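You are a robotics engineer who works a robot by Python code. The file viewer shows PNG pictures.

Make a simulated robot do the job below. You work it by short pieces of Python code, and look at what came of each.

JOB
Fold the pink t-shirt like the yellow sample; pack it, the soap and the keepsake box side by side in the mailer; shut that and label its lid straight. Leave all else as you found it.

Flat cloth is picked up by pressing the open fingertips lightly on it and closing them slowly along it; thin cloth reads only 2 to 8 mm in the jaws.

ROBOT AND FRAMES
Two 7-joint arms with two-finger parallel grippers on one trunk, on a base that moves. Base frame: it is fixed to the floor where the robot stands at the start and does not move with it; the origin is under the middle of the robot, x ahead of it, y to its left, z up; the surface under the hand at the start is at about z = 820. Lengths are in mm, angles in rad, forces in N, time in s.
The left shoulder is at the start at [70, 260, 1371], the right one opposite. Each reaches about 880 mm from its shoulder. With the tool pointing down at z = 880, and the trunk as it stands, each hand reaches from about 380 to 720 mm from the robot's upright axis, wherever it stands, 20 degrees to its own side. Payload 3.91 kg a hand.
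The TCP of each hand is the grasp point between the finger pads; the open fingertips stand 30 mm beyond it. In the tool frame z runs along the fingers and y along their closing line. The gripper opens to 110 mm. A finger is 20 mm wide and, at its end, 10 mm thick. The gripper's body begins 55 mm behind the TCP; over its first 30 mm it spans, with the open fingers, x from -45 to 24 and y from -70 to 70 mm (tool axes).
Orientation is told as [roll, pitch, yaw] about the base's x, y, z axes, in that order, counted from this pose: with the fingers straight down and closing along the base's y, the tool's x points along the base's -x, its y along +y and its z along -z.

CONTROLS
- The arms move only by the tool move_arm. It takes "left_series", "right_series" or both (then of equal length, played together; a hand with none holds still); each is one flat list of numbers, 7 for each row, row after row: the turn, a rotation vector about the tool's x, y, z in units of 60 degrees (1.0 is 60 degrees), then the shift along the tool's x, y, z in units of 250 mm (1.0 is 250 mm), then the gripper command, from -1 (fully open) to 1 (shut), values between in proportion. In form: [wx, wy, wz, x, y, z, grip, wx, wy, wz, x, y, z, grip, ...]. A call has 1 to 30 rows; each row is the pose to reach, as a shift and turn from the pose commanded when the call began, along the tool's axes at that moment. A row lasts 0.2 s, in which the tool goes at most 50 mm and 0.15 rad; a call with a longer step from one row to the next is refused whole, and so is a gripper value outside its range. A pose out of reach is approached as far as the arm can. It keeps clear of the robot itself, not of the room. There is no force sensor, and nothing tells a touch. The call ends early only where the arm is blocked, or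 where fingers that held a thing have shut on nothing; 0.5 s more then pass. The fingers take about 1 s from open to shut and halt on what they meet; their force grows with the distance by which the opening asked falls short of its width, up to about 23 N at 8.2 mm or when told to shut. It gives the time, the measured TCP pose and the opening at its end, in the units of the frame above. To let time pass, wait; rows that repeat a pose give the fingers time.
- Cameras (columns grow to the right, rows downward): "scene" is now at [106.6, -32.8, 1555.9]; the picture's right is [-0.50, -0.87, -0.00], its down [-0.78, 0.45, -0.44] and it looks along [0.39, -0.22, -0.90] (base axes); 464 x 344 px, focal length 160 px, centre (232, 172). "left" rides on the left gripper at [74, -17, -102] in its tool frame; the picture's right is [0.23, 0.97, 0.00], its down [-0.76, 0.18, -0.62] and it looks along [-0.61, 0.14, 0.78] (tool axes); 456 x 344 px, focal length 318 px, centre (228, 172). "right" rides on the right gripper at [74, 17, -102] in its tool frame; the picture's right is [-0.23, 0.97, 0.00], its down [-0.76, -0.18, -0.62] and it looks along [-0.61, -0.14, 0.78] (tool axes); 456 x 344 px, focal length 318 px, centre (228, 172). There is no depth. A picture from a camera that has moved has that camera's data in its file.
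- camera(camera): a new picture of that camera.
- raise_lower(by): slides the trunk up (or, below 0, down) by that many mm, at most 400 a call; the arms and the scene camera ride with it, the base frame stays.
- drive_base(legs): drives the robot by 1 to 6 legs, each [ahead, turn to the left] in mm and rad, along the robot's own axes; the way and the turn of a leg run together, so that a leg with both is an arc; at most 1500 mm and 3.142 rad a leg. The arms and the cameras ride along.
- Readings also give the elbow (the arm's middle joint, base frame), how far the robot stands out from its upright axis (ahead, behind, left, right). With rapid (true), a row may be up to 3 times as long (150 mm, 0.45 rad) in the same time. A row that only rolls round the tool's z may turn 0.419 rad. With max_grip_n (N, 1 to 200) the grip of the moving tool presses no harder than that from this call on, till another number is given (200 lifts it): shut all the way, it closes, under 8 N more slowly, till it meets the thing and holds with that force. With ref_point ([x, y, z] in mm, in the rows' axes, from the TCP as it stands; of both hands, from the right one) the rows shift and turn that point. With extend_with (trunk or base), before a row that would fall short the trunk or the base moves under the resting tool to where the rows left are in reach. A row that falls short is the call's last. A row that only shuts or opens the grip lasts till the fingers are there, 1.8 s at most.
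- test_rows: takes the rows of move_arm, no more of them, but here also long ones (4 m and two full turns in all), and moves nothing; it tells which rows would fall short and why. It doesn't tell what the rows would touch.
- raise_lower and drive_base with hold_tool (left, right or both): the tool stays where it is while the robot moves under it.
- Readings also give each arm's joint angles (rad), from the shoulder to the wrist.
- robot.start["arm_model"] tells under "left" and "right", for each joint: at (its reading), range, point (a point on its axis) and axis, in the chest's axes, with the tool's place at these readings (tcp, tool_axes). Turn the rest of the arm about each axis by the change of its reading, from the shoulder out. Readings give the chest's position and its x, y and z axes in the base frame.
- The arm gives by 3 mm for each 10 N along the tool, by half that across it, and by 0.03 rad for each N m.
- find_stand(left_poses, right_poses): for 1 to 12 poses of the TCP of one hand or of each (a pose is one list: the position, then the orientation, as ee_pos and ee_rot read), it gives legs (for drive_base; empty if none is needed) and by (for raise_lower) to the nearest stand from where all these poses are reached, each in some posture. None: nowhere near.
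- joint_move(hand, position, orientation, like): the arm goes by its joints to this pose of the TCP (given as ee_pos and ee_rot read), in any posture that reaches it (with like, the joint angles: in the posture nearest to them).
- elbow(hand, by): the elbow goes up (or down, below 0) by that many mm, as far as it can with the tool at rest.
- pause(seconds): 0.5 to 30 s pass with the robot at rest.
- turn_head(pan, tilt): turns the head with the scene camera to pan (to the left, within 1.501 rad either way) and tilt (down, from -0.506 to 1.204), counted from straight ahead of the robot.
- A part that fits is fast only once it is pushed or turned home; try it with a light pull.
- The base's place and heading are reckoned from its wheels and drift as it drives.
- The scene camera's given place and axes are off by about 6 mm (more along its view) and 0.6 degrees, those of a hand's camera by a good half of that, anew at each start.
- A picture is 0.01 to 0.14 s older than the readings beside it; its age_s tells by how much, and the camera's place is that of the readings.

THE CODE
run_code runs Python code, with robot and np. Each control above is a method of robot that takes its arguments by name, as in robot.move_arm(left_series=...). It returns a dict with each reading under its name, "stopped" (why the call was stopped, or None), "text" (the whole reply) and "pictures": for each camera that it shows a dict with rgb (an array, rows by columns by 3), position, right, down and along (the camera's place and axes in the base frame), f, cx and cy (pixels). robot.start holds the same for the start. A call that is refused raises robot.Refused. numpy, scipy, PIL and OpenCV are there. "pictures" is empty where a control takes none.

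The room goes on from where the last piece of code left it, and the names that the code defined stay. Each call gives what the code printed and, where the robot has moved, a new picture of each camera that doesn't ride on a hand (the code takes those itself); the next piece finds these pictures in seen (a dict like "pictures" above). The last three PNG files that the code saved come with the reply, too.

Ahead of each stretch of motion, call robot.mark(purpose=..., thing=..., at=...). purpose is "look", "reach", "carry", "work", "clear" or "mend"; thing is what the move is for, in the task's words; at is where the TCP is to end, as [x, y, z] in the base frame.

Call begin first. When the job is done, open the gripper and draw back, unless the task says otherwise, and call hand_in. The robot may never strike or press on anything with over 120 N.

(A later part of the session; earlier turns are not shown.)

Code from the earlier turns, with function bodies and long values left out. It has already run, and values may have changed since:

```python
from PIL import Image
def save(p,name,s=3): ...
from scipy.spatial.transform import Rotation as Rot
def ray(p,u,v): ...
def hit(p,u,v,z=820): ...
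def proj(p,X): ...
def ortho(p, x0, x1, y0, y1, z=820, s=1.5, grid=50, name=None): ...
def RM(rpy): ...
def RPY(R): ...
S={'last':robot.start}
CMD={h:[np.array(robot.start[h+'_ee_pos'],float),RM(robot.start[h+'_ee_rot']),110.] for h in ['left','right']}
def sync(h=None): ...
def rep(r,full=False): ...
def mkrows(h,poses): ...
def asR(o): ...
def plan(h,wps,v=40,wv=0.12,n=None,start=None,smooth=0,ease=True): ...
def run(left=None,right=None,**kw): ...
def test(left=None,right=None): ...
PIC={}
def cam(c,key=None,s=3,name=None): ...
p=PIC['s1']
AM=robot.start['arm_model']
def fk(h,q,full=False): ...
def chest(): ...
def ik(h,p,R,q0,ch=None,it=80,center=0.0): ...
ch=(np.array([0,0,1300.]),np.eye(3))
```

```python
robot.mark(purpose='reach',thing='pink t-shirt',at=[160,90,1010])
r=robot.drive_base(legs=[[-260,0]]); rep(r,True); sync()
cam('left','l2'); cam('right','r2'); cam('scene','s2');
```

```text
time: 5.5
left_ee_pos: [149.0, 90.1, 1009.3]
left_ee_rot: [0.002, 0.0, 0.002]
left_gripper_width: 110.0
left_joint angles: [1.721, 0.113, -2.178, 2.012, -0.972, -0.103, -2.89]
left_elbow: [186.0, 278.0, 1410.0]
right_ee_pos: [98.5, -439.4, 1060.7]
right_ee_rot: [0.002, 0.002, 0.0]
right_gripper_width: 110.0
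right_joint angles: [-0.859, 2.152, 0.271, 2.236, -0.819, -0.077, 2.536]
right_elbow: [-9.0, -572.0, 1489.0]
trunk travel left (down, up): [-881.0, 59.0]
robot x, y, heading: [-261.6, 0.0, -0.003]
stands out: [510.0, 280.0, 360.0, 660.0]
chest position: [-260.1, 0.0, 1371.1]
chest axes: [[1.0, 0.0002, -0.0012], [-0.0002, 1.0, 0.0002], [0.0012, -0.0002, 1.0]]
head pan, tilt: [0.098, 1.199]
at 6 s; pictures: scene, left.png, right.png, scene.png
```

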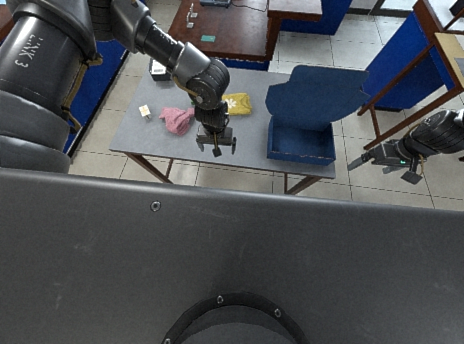

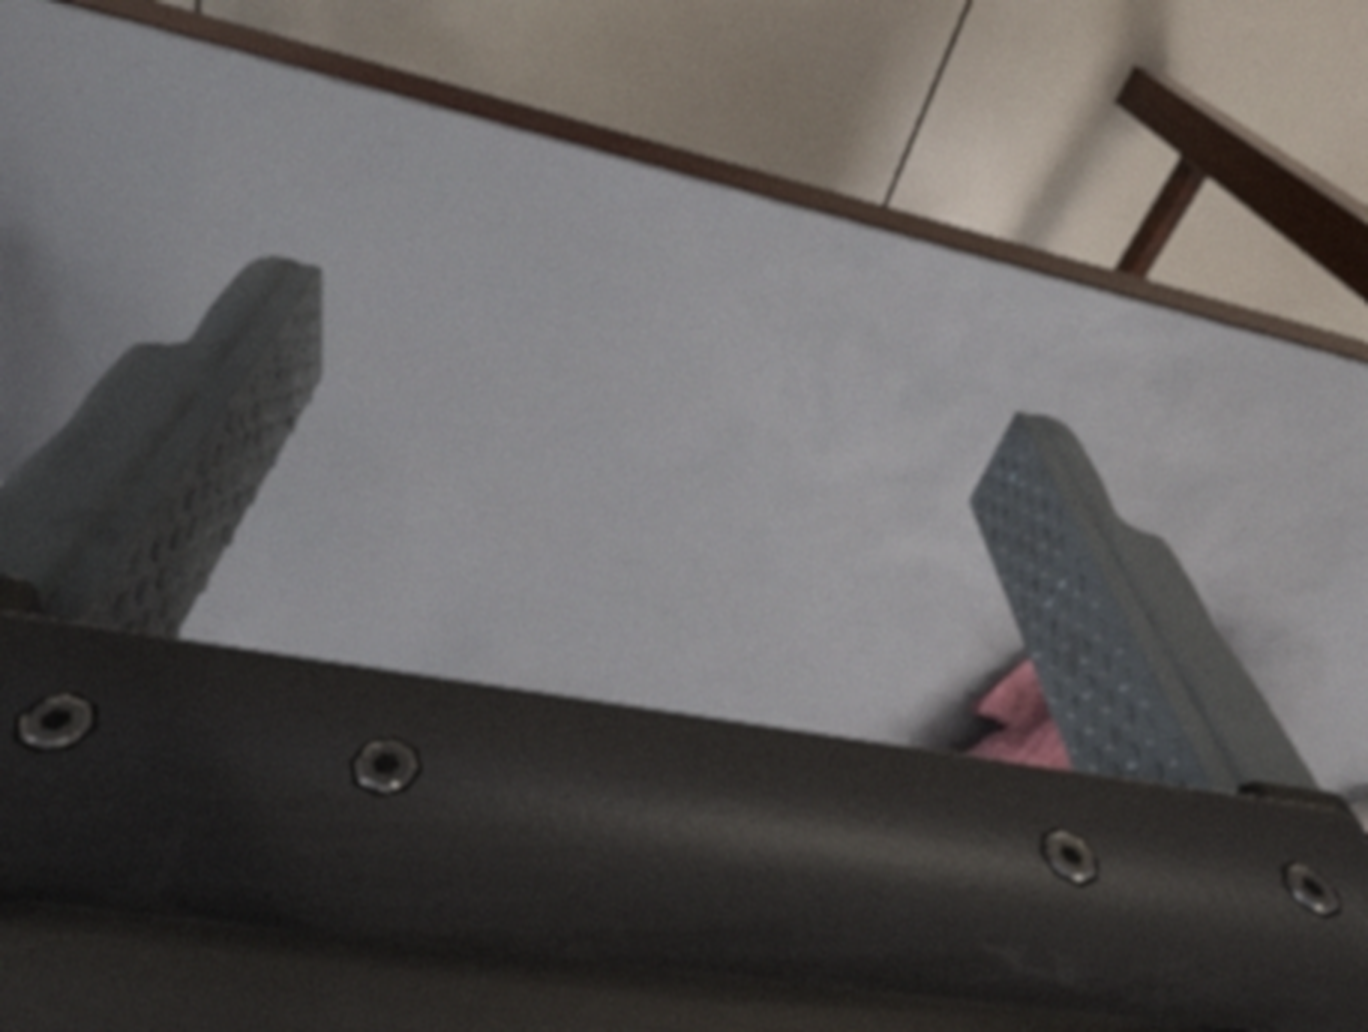

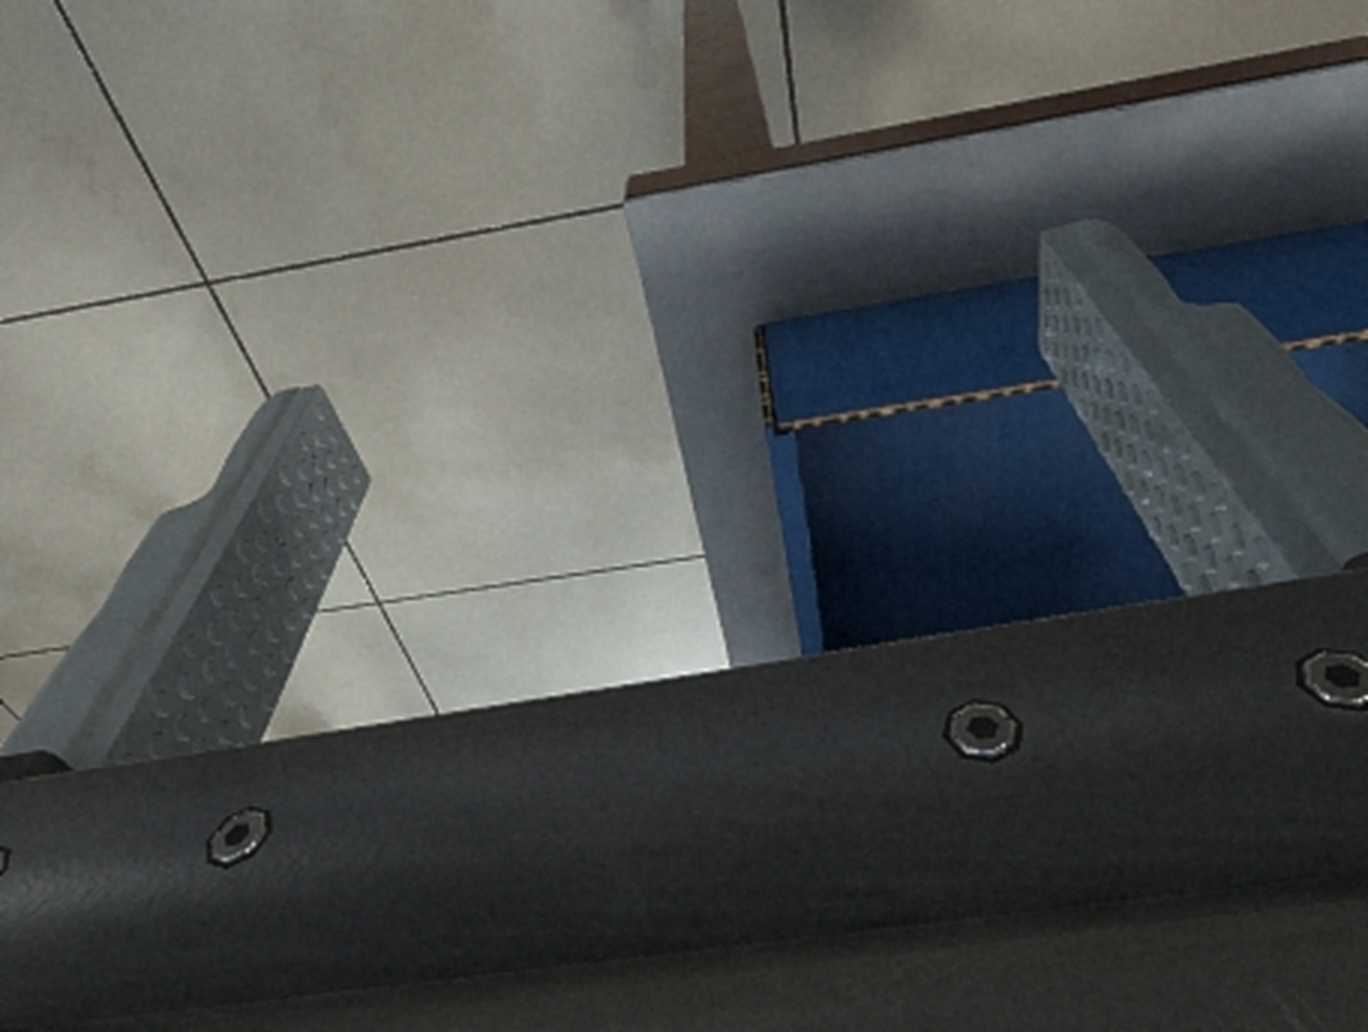

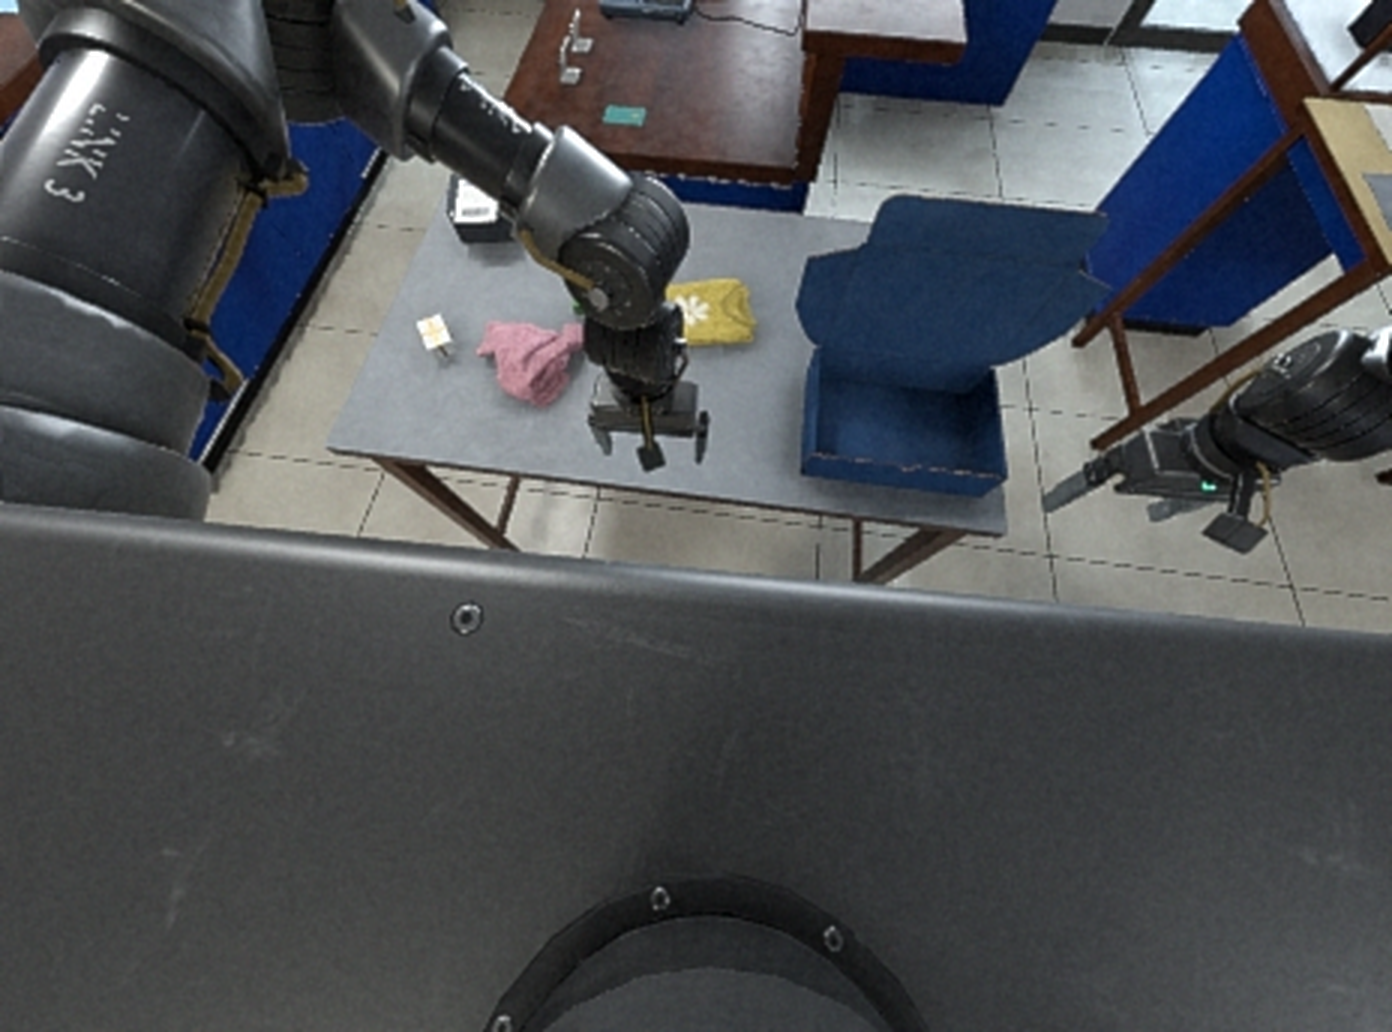

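```python
def tri(*obs):
    A=np.zeros((3,3)); b=np.zeros(3); rs=[]
    for k,u,v in obs:
        p=PIC[k]; d=ray(p,u/3-1/3,v/3-1/3); M=np.eye(3)-np.outer(d,d); A+=M; b+=M@p['position']; rs.append((M,p['position']))
    X=np.linalg.solve(A,b); return X.round(1),[round(float(np.linalg.norm(M@(X-o))),1) for M,o in rs]
def H(k,u,v,z=820): return hit(PIC[k],u/3-1/3,v/3-1/3,z).round(1)
print('table corner',tri(('s2',1004,530),('r2',626,205)))
print('edge L',H('l2',100,10),H('l2',1368,365),'R',H('r2',626,205),H('r2',1368,62),H('r2',730,668))
print('box front right bottom',H('r2',760,325),'top',tri(('s2',1005,478),('r2',778,430)))
print('box back right top',tri(('s2',995,367),('r0',718,285),('s1',1017,512)))
print('back left top',tri(('s2',818,347),('s1',812,487),('s0',658,513)))
print('lid top left',tri(('s2',893,197),('s1',900,379),('s0',668,388)))
print('lid top right',tri(('s2',1105,213),('s1',1163,406)))
print('flap corner left',tri(('s2',807,258),('s1',805,421),('s0',608,467)))
print('flower',tri(('s2',694,309),('l1',574,473)))
print('gift',tri(('s2',435,331),('s1',388,457),('s0',188,759)))
ortho(PIC['s2'],100,900,-550,750,z=820,s=1.1,name='o3.png');
im=Image.fromarray(PIC['s2']['rgb'][55:185,255:385]); a=(255*(np.array(im)/255.)**0.55).astype(np.uint8); Image.fromarray(a).resize((1040,1040),Image.LANCZOS).save('o.png')
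```

```text
table corner (array([ 156.4, -473.7,  803. ]), [6.5, 6.5])
edge L [165.2 -69.6 820. ] [181.8 341.9 820. ] R [ 143.7 -471.9  820. ] [ 153.  -219.3  820. ] [ 393.3 -483.7  820. ]
box front right bottom [ 202. -433.  820.] top (array([ 212.1, -432.5,  885.4]), [2.8, 2.8])
box back right top (array([ 413.7, -438.9,  894.7]), [3.4, 5.5, 2.2])
back left top (array([ 425.4, -141.9,  899.3]), [1.0, 5.5, 4.8])
lid top left (array([ 427.5, -172.8, 1157.3]), [2.1, 6.5, 8.4])
lid top right (array([ 410.5, -405.4, 1167.9]), [0.4, 0.4])
flap corner left (array([ 429.4,  -91.3, 1065.9]), [2.8, 0.6, 3.3])
flower (array([511.3,  78.3, 875.3]), [1.4, 1.4])
gift (array([433.5, 546.8, 854.9]), [0.3, 0.7, 0.6])
at 6 s; pictures: o3.png, o.png
```

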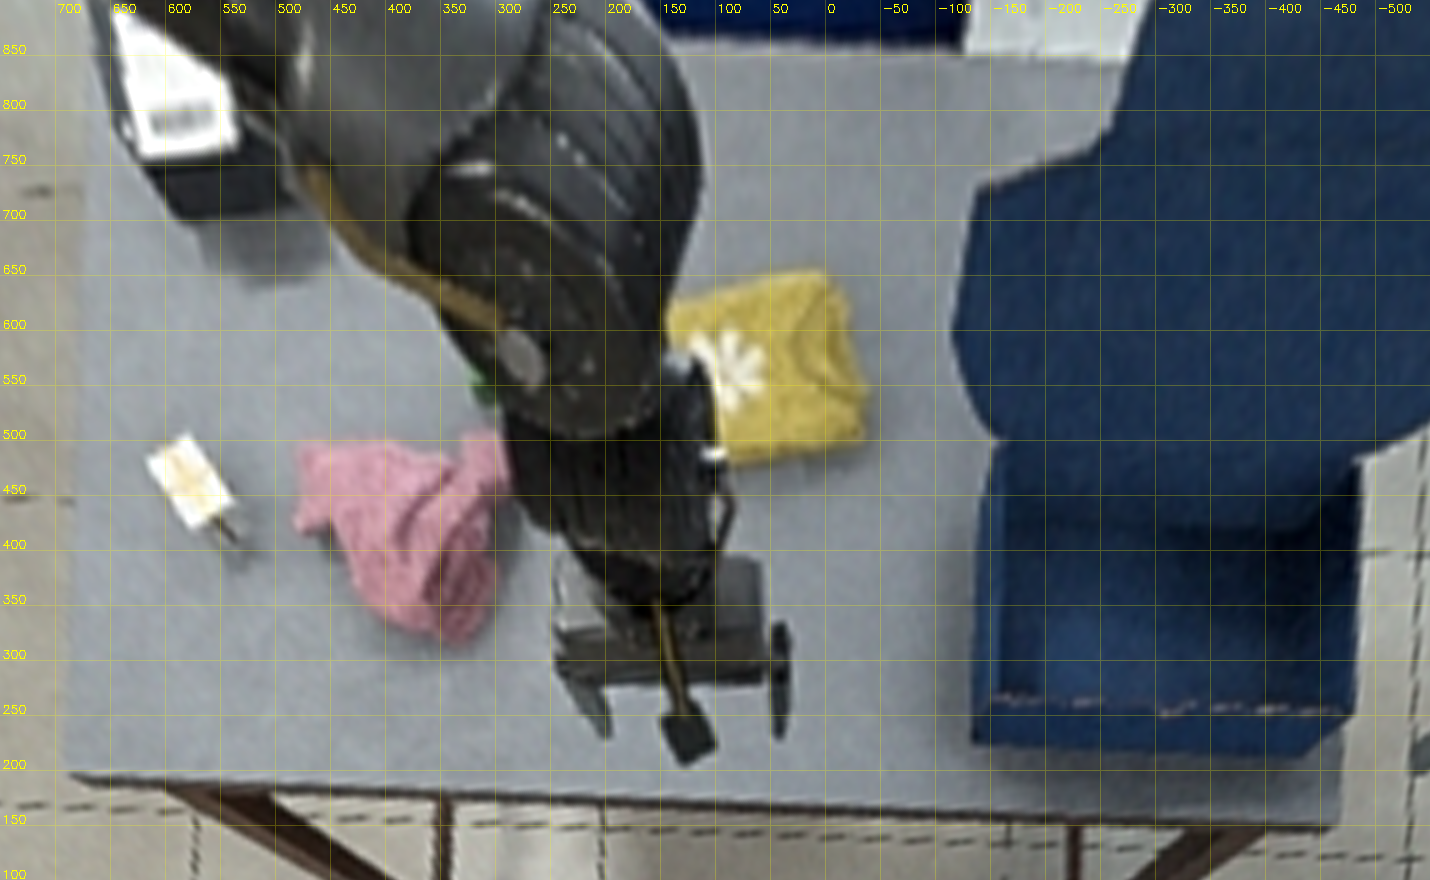

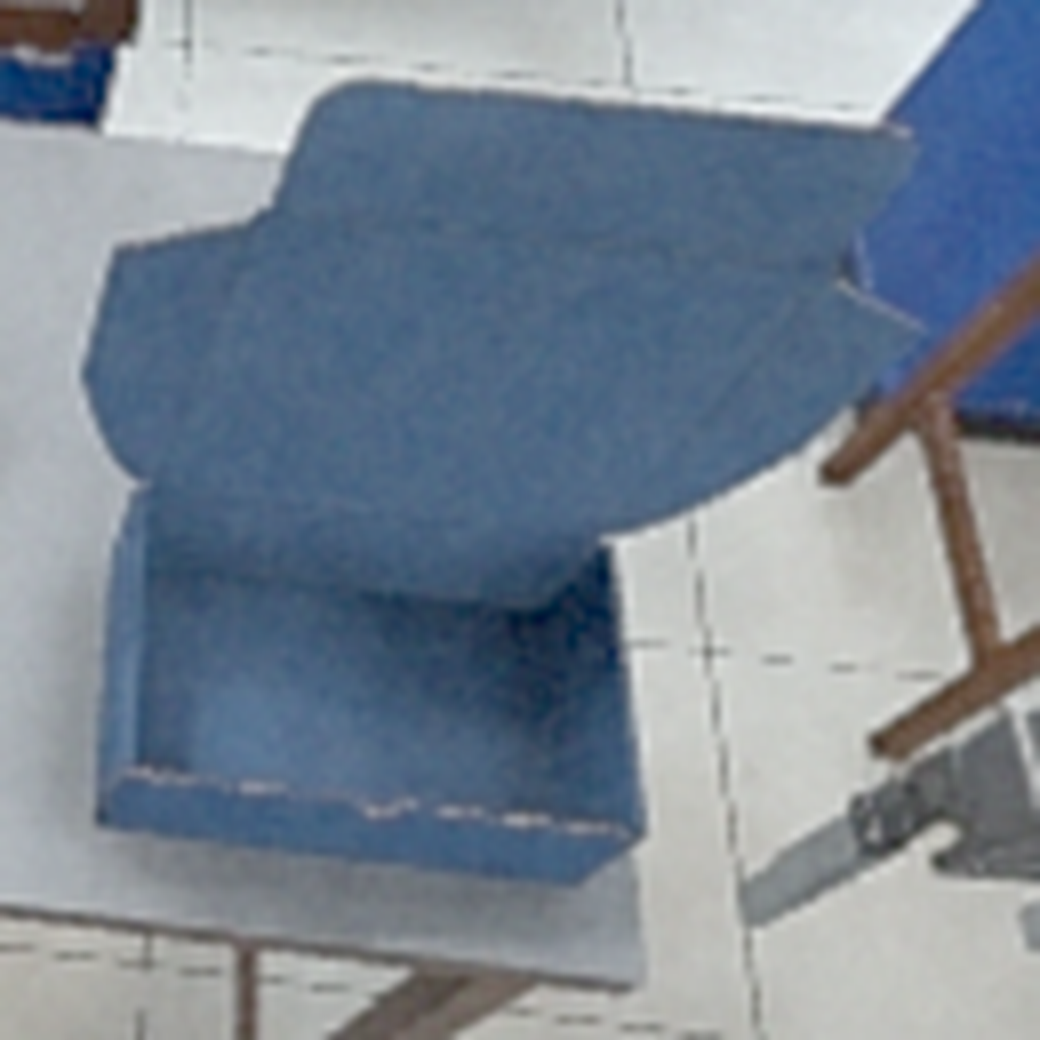

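```python
ch=(np.array([0,0,1300.]),np.eye(3))
seed=np.array([1.4,0.3,-1.9,1.5,-1.1,0,0])
for h,sg in (('right',-1),):
  for tgt in [[350,150*sg,850],[500,150*sg,850],[650,150*sg,850],[500,-50*sg,850],[500,-150*sg,850],[500,350*sg,850],[500,150*sg,1200]]:
    q,e,er,el=ik(h,tgt,[0,0,2.0],seed,ch,center=0.3)
    print(h,tgt,q.round(2),round(e,1),round(er,2),el.round(),'yaw range',np.round(sorted([2-(-3-q[6]),2-(3-q[6])]),2))
q0=np.array(S['last']['right_joint angles'])
for tgt,yaw in [([130,-300,1100],1.57),([100,-400,1100],1.57),([180,-250,1100],1.57)]:
    q,e,er,el=ik('right',tgt,[0,0,yaw],seed,center=0.3); print(q.round(2),e,el.round())
    c,A=chest()
    print(np.array([A@fk('right',q0+(q-q0)*t)[0]+c for t in np.linspace(0,1,9)]).round())
```

```text
right [350, -150, 850] [ 1.34  0.33 -2.04  2.08 -1.19 -0.45  1.28] 0.0 0.0 [ 423. -357. 1201.] yaw range [0.28 6.28]
right [500, -150, 850] [ 1.36  0.32 -1.91  1.54 -1.16 -0.19  0.79] 0.0 0.0 [ 428. -350. 1213.] yaw range [-0.21  5.79]
right [650, -150, 850] [ 1.34 -0.06 -2.08  0.46 -1.12  0.32  0.22] 0.0 0.0 [ 432. -210. 1199.] yaw range [-0.78  5.22]
right [500, 50, 850] [ 1.31 -0.2  -1.88  1.04 -1.23 -0.09  0.84] 0.0 0.0 [ 420. -154. 1198.] yaw range [-0.16  5.84]
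right [500, 150, 850] [ 1.06 -0.38 -0.69  0.3  -1.41 -1.18  0.24] 107.0 0.28 [ 381. -101. 1153.] yaw range [-0.76  5.24]
right [500, -350, 850] [ 1.3   0.77 -1.8   1.56 -1.15 -0.19  0.35] 0.0 0.0 [ 351. -500. 1215.] yaw range [-0.65  5.35]
right [500, -150, 1200] [ 2.23  0.32 -2.02  1.84 -1.19  0.54  1.04] 0.0 0.0 [ 369. -354. 1514.] yaw range [0.04 6.04]
[ 1.87  0.82 -2.04  2.34 -1.25 -0.02  1.47] 0.00586962312256734 [  80. -517. 1441.]
[[  98. -439. 1061.]
 [  67. -491. 1076.]
 [  38. -493. 1063.]
 [  31. -453. 1038.]
 [  42. -391. 1023.]
 [  62. -327. 1024.]
 [  80. -283. 1038.]
 [ 101. -272. 1061.]
 [ 130. -300. 1100.]]
[ 1.9   1.16 -2.03  2.34 -1.37 -0.02  1.15] 0.007484858142906144 [ -19. -596. 1415.]
[[  98. -439. 1061.]
 [  70. -499. 1086.]
 [  38. -519. 1085.]
 [  20. -504. 1067.]
 [  21. -468. 1049.]
 [  36. -426. 1040.]
 [  56. -393. 1046.]
 [  78. -383. 1065.]
 [ 100. -400. 1100.]]
[ 1.85  0.64 -2.02  2.15 -1.22  0.04  1.47] 0.0025152605991530974 [ 121. -463. 1447.]
[[  98. -439. 1061.]
 [  70. -493. 1071.]
 [  46. -493. 1051.]
 [  46. -446. 1022.]
 [  67. -373. 1005.]
 [  93. -297. 1010.]
 [ 117. -243. 1028.]
 [ 142. -225. 1056.]
 [ 180. -250. 1100.]]
at 6 s; pictures: none, as the robot has not moved
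```

```python
robot.mark(purpose='reach',thing='pink t-shirt',at=[260,380,1010])
r=robot.drive_base(legs=[[10,1.33],[280,0],[10,-1.36]]); rep(r,True); sync()
cam('left','l3'); cam('scene','s3');
```

```text
time: 14.3
left_ee_pos: [221.6, 357.1, 1009.4]
left_ee_rot: [0.002, -0.002, -0.059]
left_gripper_width: 110.0
left_joint angles: [1.719, 0.113, -2.178, 2.011, -0.974, -0.101, -2.892]
left_elbow: [270.0, 542.0, 1410.0]
right_ee_pos: [138.3, -168.3, 1061.3]
right_ee_rot: [0.0, 0.0, -0.061]
right_gripper_width: 110.0
right_joint angles: [-0.857, 2.15, 0.269, 2.236, -0.819, -0.077, 2.534]
right_elbow: [23.0, -294.0, 1489.0]
trunk travel left (down, up): [-881.0, 59.0]
robot x, y, heading: [-193.6, 290.9, -0.064]
stands out: [510.0, 280.0, 360.0, 660.0]
chest position: [-192.9, 292.6, 1371.2]
chest axes: [[0.9981, -0.0608, -0.0001], [0.0608, 0.9981, -0.0002], [0.0001, 0.0002, 1.0]]
head pan, tilt: [0.098, 1.199]
at 14 s; pictures: scene, left.png, scene.png
```

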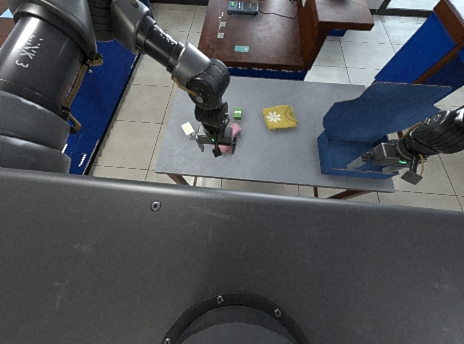

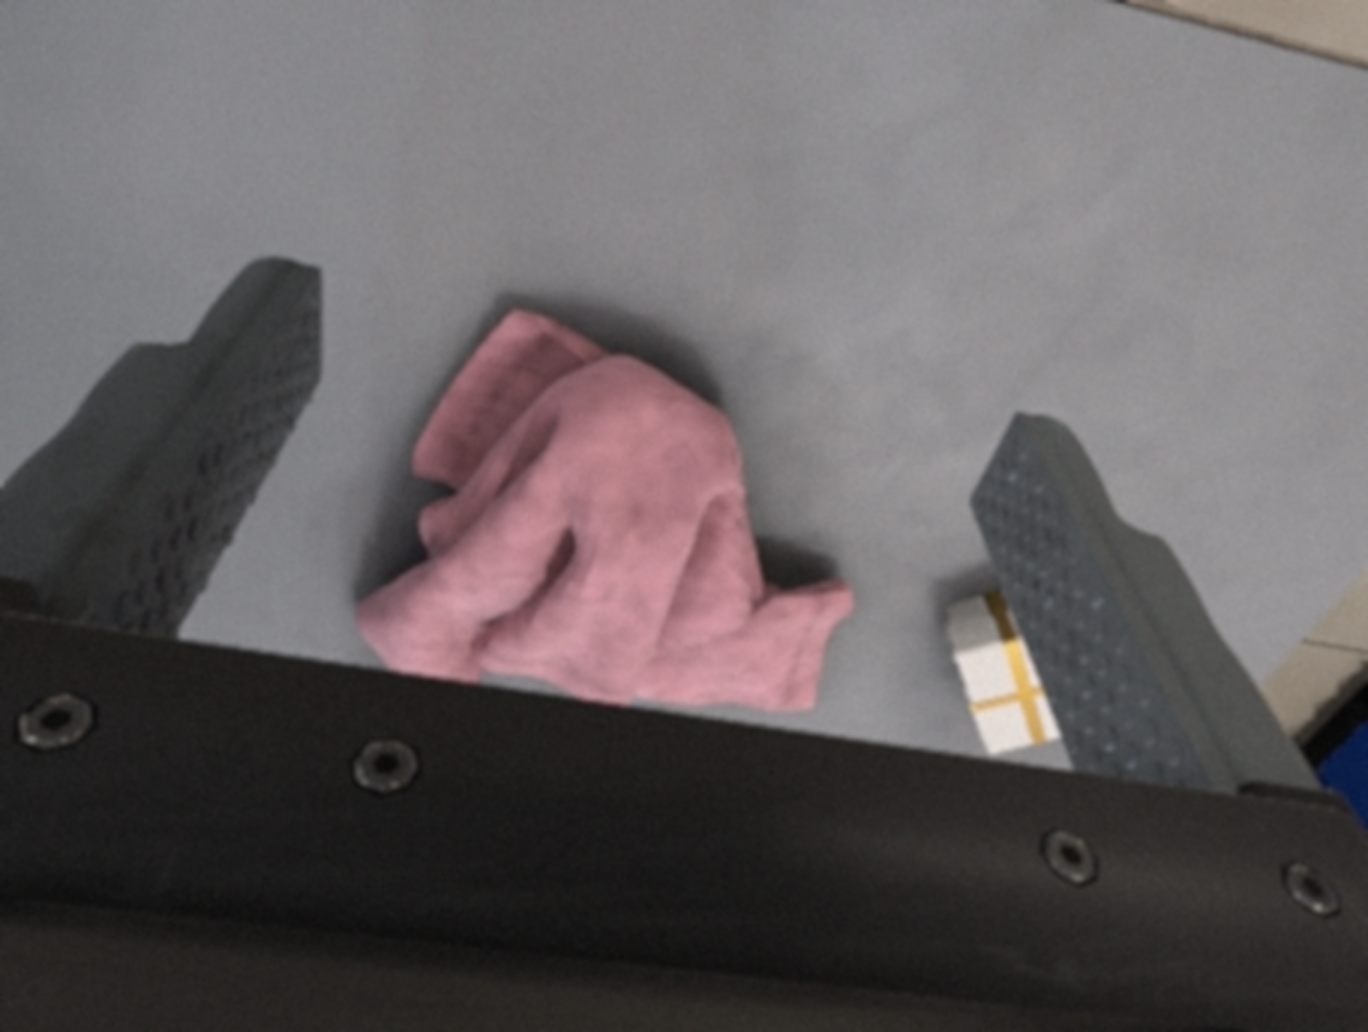

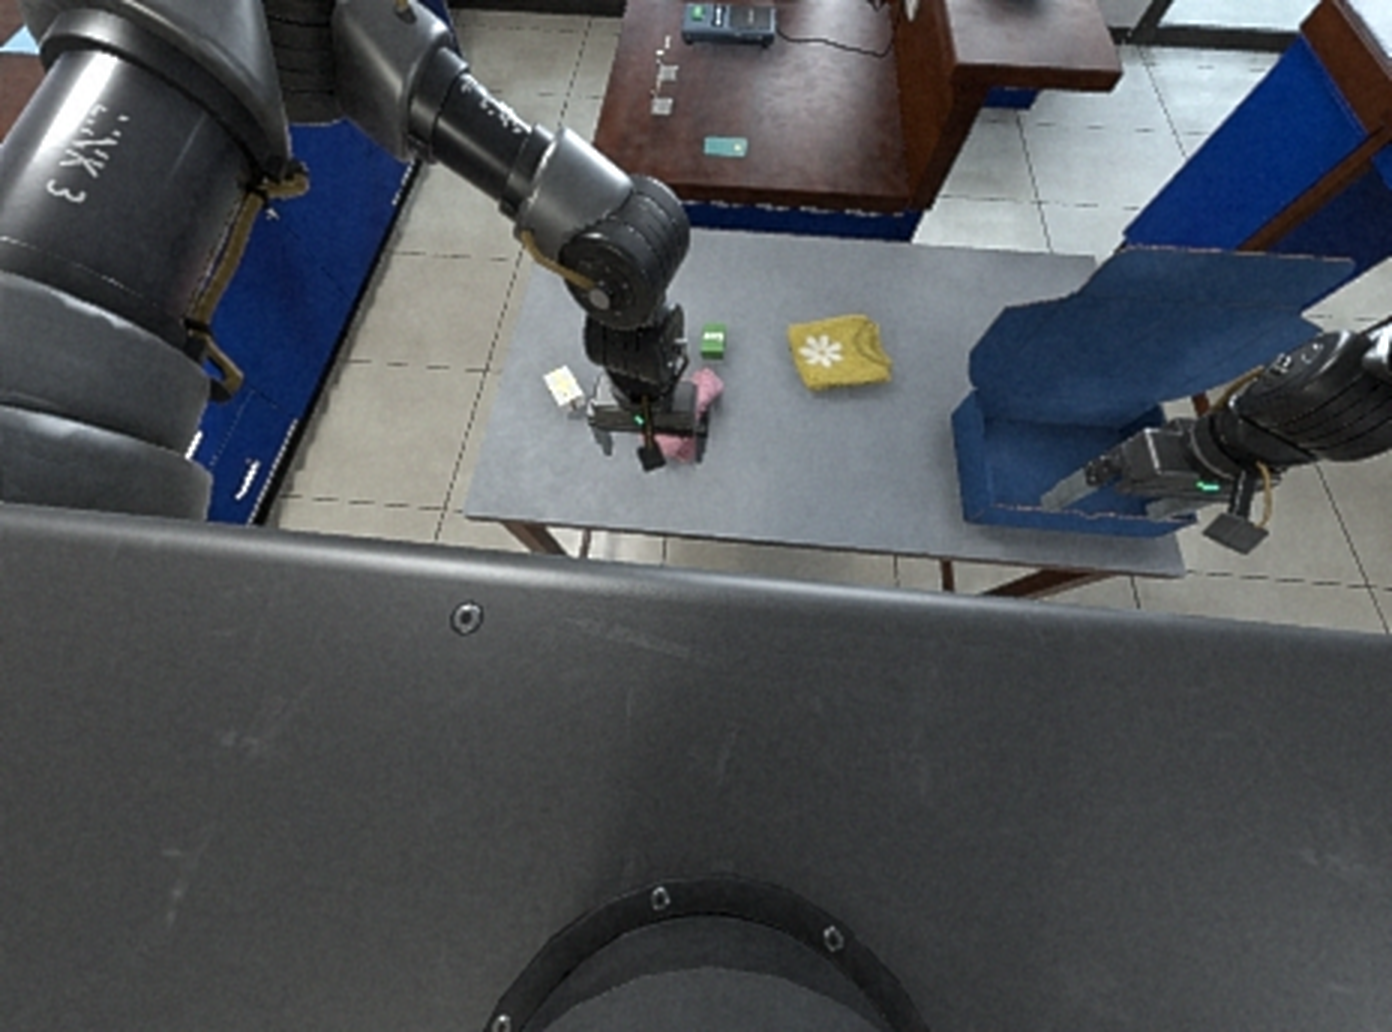

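```python
tgt=[380,200,1030]; o=[0,0,1.51]
q,e,er,el=ik('right',tgt,o,seed,center=0.3); print(q.round(2),e,el.round())
q0=np.array(S['last']['right_joint angles']); c,A=chest()
print(np.array([A@fk('right',q0+(q-q0)*t)[0]+c for t in np.linspace(0,1,9)]).round())
robot.mark(purpose='reach',thing='pink t-shirt',at=tgt)
r=robot.joint_move(hand='right',position=tgt,orientation=o,like=[float(x) for x in q]); rep(r,True); sync()
cam('right','r4'); 
ortho(PIC['l3'],270,540,230,600,z=830,s=3,grid=25,name='o.png');
ortho(PIC['r4'],270,540,230,600,z=830,s=3,grid=25,name='o2.png');
```

```text
[ 1.61  0.03 -1.98  1.22 -1.2   0.17  1.22] 0.002041296086245427 [ 240.   25. 1374.]
[[ 138. -168. 1062.]
 [ 113. -246. 1049.]
 [  90. -251.  994.]
 [ 103. -188.  928.]
 [ 149.  -79.  886.]
 [ 204.   39.  883.]
 [ 254.  133.  909.]
 [ 308.  186.  954.]
 [ 380.  200. 1030.]]
time: 19.7
left_ee_pos: [221.6, 356.8, 1009.3]
left_ee_rot: [0.002, -0.002, -0.059]
left_gripper_width: 110.0
left_joint angles: [1.719, 0.113, -2.178, 2.011, -0.974, -0.103, -2.892]
left_elbow: [270.0, 542.0, 1410.0]
right_ee_pos: [380.6, 199.9, 1029.8]
right_ee_rot: [0.0, 0.002, 1.51]
right_gripper_width: 110.0
right_joint angles: [1.613, 0.021, -1.984, 1.223, -1.196, 0.176, 1.225]
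right_elbow: [241.0, 26.0, 1375.0]
trunk travel left (down, up): [-881.0, 59.0]
robot x, y, heading: [-193.6, 290.9, -0.062]
stands out: [650.0, 280.0, 360.0, 330.0]
chest position: [-192.7, 291.9, 1371.4]
chest axes: [[0.9982, -0.0602, -0.0002], [0.0602, 0.9982, 0.0003], [0.0002, -0.0003, 1.0]]
head pan, tilt: [0.098, 1.199]
at 20 s; pictures: scene, right.png, o.png, o2.png
```

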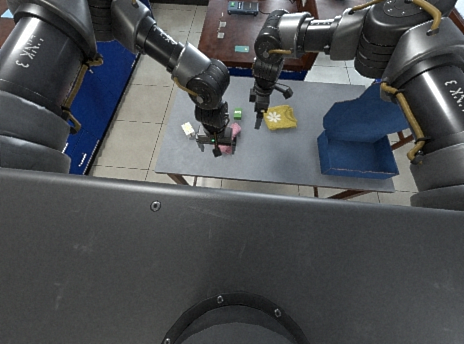

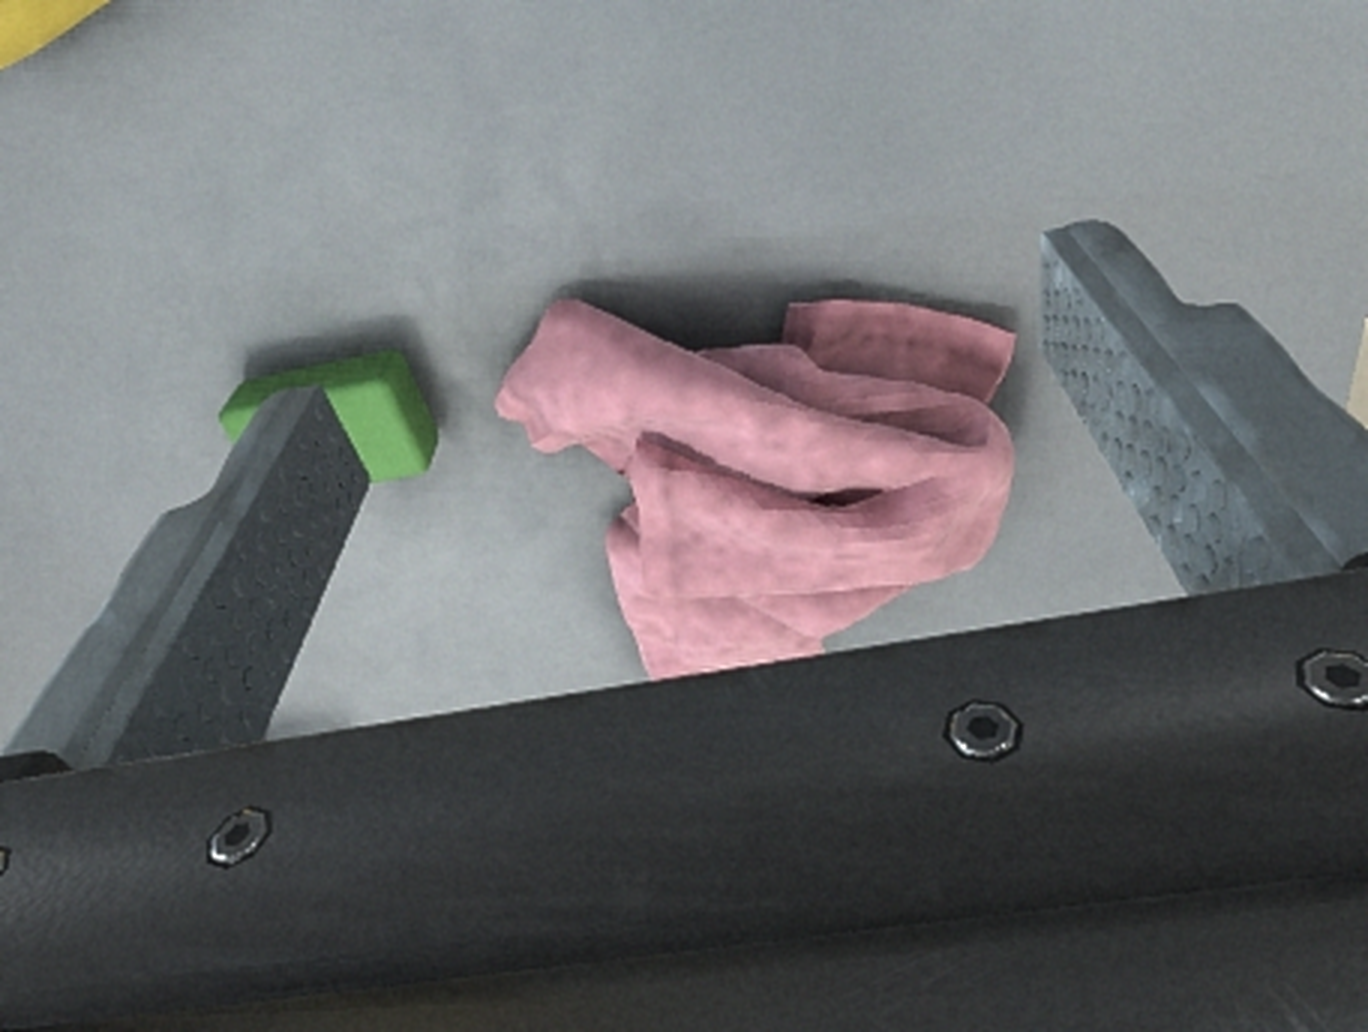

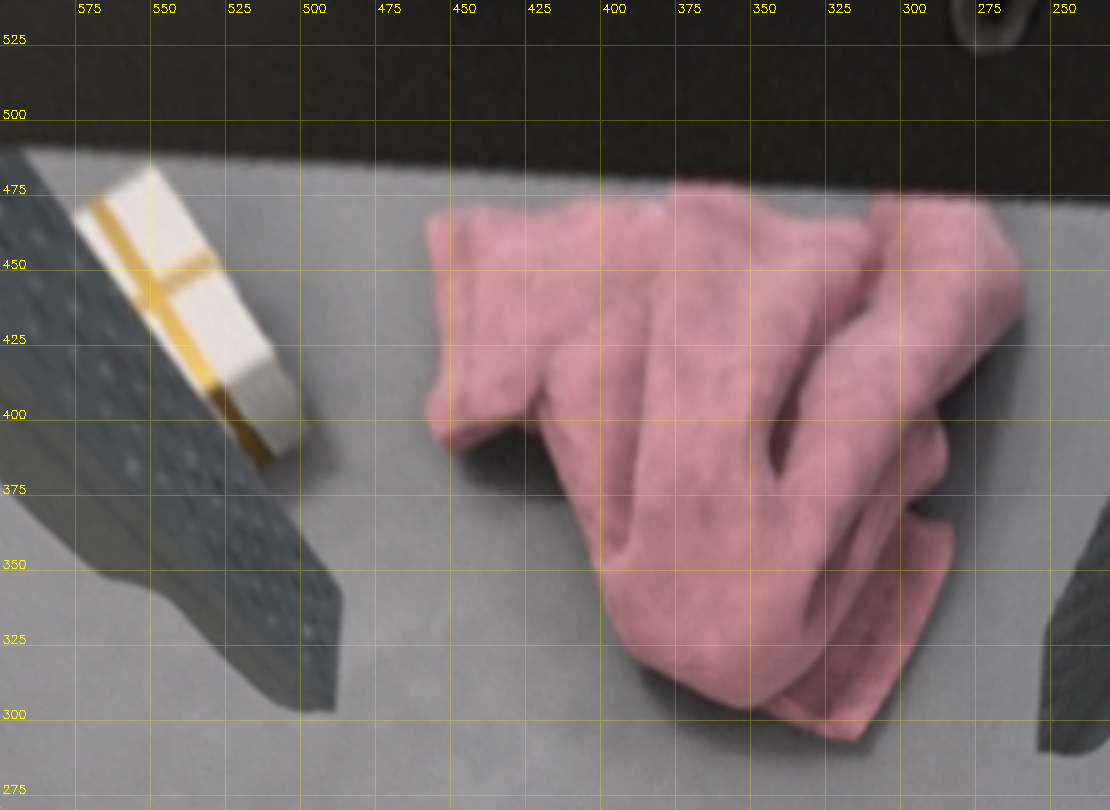

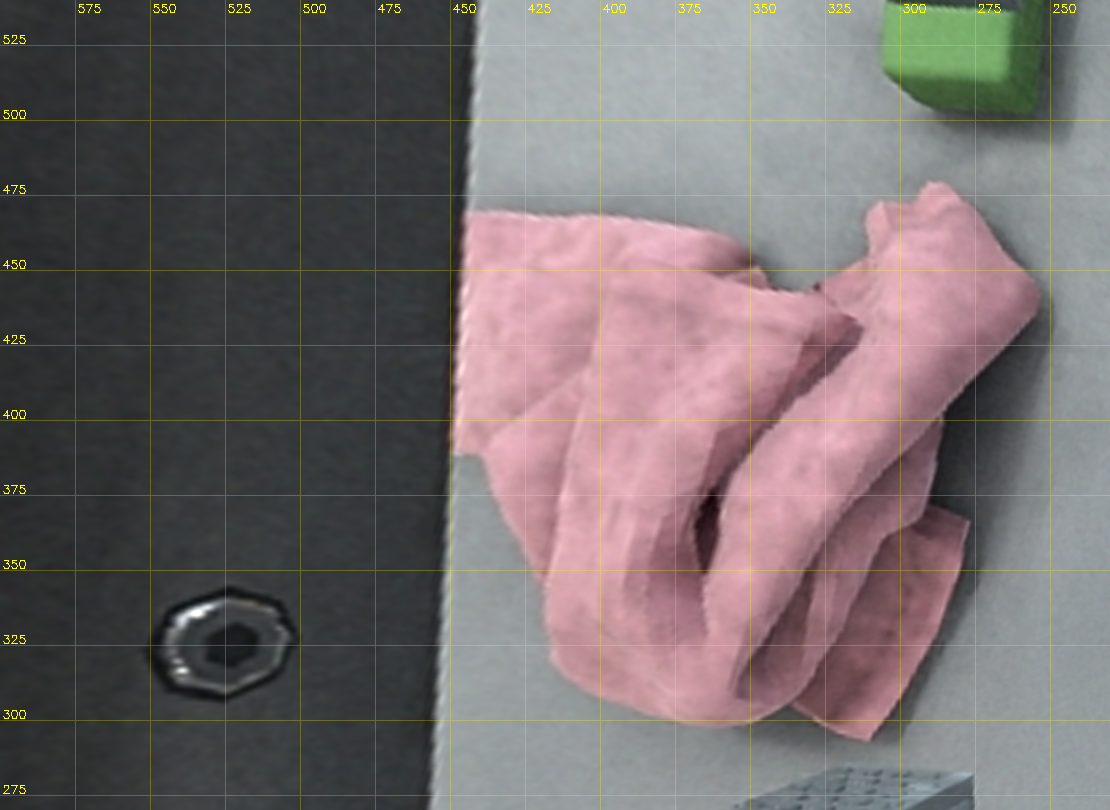

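```python
import time
t0=time.time()
for cz in [1370,1270,1170]:
  for z in [850,1180]:
    print('chest',cz,'z',z)
    ch=(np.array([0,0,float(cz)]),np.eye(3))
    for x in [750,700,650,550,450,380,320]:
        row=''
        q=seed.copy()
        for y in [300,200,100,0,-50,-100,-150,-200,-250]:
            q_,e,er,el=ik('left',[x,y,z],[0,0,3.14],q,ch,it=40,center=0.1)
            ok=e<2 and er<0.02
            if ok:q=q_
            row+=' %4d'%y if ok else '    .'
        print(x,row)
print(time.time()-t0)
for k,h,st in (('l0','left',robot.start),('r0','right',robot.start)):
    R=RM(st[h+'_ee_rot']); p=np.array(st[h+'_ee_pos'])
    print(h,[( (proj(PIC[k],p+R@np.array([a,b,30.]))*3+1).round()) for b in (-55,55) for a in (10,-10)])
```

```text
chest 1370 z 850
750     .    .    .    .    .    .    .    .    .
700     .    .    .    .    .    .    .    .    .
650   300  200    .    .    .    .    .    .    .
550   300  200  100    0    .    .    .    .    .
450   300  200  100    0  -50 -100    .    .    .
380   300  200  100    0  -50 -100    .    .    .
320   300  200  100    0  -50 -100    .    .    .
chest 1370 z 1180
750     .    .    .    .    .    .    .    .    .
700   300  200    .    .    .    .    .    .    .
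650   300  200  100    0    .    .    .    .    .
550   300  200  100    0  -50    .    .    .    .
450   300  200  100    0  -50 -100    .    .    .
380   300  200  100    0  -50 -100    .    .    .
320     .    .  100    0  -50 -100    .    .    .
chest 1270 z 850
750     .    .    .    .    .    .    .    .    .
700     .    .    .    .    .    .    .    .    .
650   300  200  100    .    .    .    .    .    .
550   300  200  100    0  -50    .    .    .    .
450   300  200  100    0  -50 -100    .    .    .
380   300  200  100    0  -50 -100    .    .    .
320   300  200  100    0  -50 -100    .    .    .
chest 1270 z 1180
750     .    .    .    .    .    .    .    .    .
700     .    .    .    .    .    .    .    .    .
650   300  200  100    .    .    .    .    .    .
550   300  200  100    0  -50    .    .    .    .
450   300  200  100    0  -50 -100    .    .    .
380   300  200  100    0  -50 -100 -150    .    .
320     .    .  100    0  -50 -100 -150    .    .
chest 1170 z 850
750     .    .    .    .    .    .    .    .    .
700   300  200    .    .    .    .    .    .    .
650   300  200  100    0    .    .    .    .    .
550   300  200  100    0  -50    .    .    .    .
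450   300  200  100    0  -50 -100    .    .    .
380   300  200  100    0  -50 -100    .    .    .
320     .  200  100    0  -50 -100    .    .    .
chest 1170 z 1180
750     .    .    .    .    .    .    .    .    .
700     .    .    .    .    .    .    .    .    .
650     .    .    .    .    .    .    .    .    .
550   300  200  100    0  -50    .    .    .    .
450   300  200  100    0  -50 -100    .    .    .
380   300  200  100    0  -50 -100 -150    .    .
320   300  200  100    0  -50 -100 -150    .    .
3.6907401084899902
left [array([321., 233.]), array([321., 354.]), array([1031.,  387.]), array([979., 485.])]
right [array([333., 391.]), array([386., 489.]), array([1045.,  240.]), array([1045.,  361.])]
at 20 s; pictures: none, as the robot has not moved
```

```python
from scipy.optimize import least_squares
obsF={'left':[(320,268),(321,380),(1021,412),(972,497)],'right':[(320,386),(370,480),(1042,232),(1042,355)]}
DC={}
for k,h in (('l0','left'),('r0','right')):
    st=robot.start; R=RM(st[h+'_ee_rot']); p=np.array(st[h+'_ee_pos'])
    pts=np.array([p+R@np.array([a,b,30.]) for b in (-55,55) for a in (10,-10)])
    def res(d):
        pp=dict(PIC[k]); pp['position']=pp['position']+R@d
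        return ((proj(pp,pts)*3+1)-np.array(obsF[h])).ravel()
    s=least_squares(res,np.zeros(3)); DC[h]=s.x; print(h,s.x.round(1),res(s.x).round())
def ori(yaw,tilt=0,az=0):
    # fingers lean toward azimuth az by tilt
    ax=np.array([np.sin(az),-np.cos(az),0])
    return Rot.from_rotvec(ax*tilt).as_matrix()@RM([0,0,yaw])
print(ori(3.14,0.3,0)[:,2])
ortho(PIC['s3'],150,750,-200,700,z=820,s=1.5,name='o3.png');
print('soap',H('r4',222,415,845),H('r4',437,440,845),H('r4',425,478,850),H('r4',400,352,825),H('r4',245,380,825))
L=plan('left',[([245,410,1040],[0,0,1.5],None),([270,470,1070],[0,0,3.1],None),([300,520,1100],[0,0,4.65],50)],v=40,wv=0.3)
Rr=plan('right',[([455,270,1080],ori(3.1,0.25,0),80)],n=len(L))
print(len(L)); test(left=L,right=Rr)
```

```text
left [ 4.4 -0.2  0.3] [ 2. -6.  1. -1. -1. -1. -2.  9.]
right [-2.3  0.9  1.4] [-1. -1.  3.  5. -1. -2. -1. -1.]
[ 0.29552021  0.         -0.95533649]
soap [567.1 254.6 845. ] [499.  285.7 845. ] [508.  296.9 850. ] [504.9 258.3 825. ] [564.9 252.7 825. ]
17
left hand would fall short: row 12, 13, 14, 15, 16, 17 (row 12: joint 3, 7 at its end (1 is at the shoulder); short by 7.0 mm and 3.002 rad; another posture of the arm reaches the last pose; with extend_with the robot looks for a place from which the rows are in reach)
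at 20 s; pictures: scene, o3.png
```

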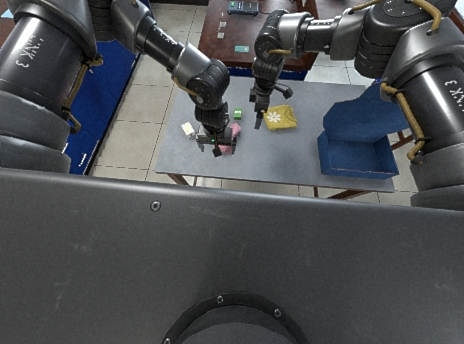

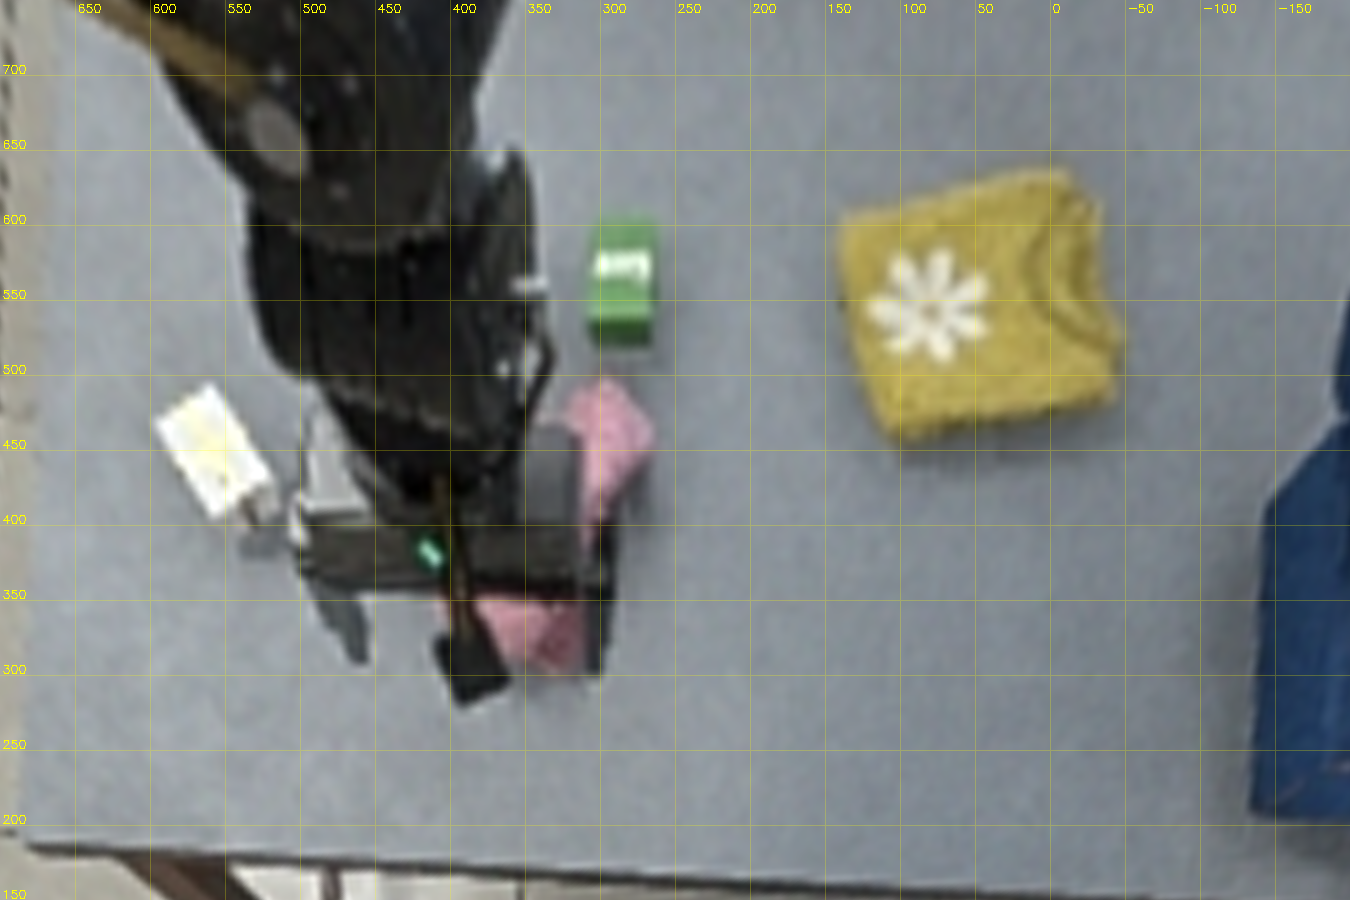

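```python
def mkrows(h,poses):
    p0,Rr,_=CMD[h]; out=[]; prev=np.zeros(3)
    for p,R,w in poses:
        rv=Rot.from_matrix(Rr.T@R).as_rotvec(); a=np.linalg.norm(rv)
        if a>1e-6:
            alt=rv/a*(a-2*np.pi)
            if np.linalg.norm(alt-prev)<np.linalg.norm(rv-prev): rv=alt
        prev=rv
        d=Rr.T@(np.asarray(p,float)-p0)/250
        out+=list(rv/(np.pi/3))+list(d)+[float(np.clip(1-2*w/110,-1,1))]
    return [float(x) for x in out]
def fixcam(p,h):
    R=RM(S['last'][h+'_ee_rot']); p['position']=p['position']+R@DC[h]; return p
def cam(c,key=None,s=3,name=None):
    p=dict(robot.camera(camera=c)['pictures'][c])
    if c in DC: fixcam(p,c)
    if key: PIC[key]=p
    if s: save(p,name or (c+'.png'),s)
    return p
PIC['l3']=dict(PIC['l3']); PIC['r4']=dict(PIC['r4']); fixcam(PIC['l3'],'left'); fixcam(PIC['r4'],'right')
r=test(left=L,right=Rr)
if 'every row' in r['text']:
    robot.mark(purpose='reach',thing='soap',at=[515,266,980])
    run(left=L,right=Rr,rapid=True)
    r=robot.drive_base(legs=[[60,0]]); rep(r); sync()
    r=robot.raise_lower(by=-100); rep(r,True); sync()
    cam('right','r5'); cam('left','l5')
```

```text
every row is in reach
t 24.2 | L [300.2, 520.1, 1100.2] [0.0, 0.003, -1.637] 49.6 | R [454.6, 269.6, 1080.1] [-0.012, 0.248, 3.096] 81.0
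t 25.9 | L [370.1, 515.3, 1096.4] [-0.009, 0.003, -1.637] 49.6 | R [524.0, 264.2, 1075.3] [-0.012, 0.239, 3.093] 81.0
time: 27.8
left_ee_pos: [362.5, 515.7, 1000.3]
left_ee_rot: [0.0, 0.004, -1.639]
left_gripper_width: 49.6
left_joint angles: [1.815, 0.632, -1.974, 1.991, -1.262, 0.075, 1.326]
left_elbow: [282.0, 725.0, 1336.0]
right_ee_pos: [516.6, 264.8, 980.9]
right_ee_rot: [-0.012, 0.248, 3.094]
right_gripper_width: 81.0
right_joint angles: [1.737, -0.204, -2.169, 1.002, -1.011, 0.236, -0.286]
right_elbow: [291.0, 104.0, 1314.0]
trunk travel left (down, up): [-780.0, 160.0]
robot x, y, heading: [-127.4, 286.5, -0.057]
stands out: [720.0, 280.0, 540.0, 330.0]
chest position: [-131.5, 288.8, 1270.5]
chest axes: [[0.9981, -0.062, 0.0003], [0.062, 0.9981, -0.0001], [-0.0003, 0.0001, 1.0]]
head pan, tilt: [0.098, 1.199]
at 28 s; pictures: scene, right.png, left.png
```

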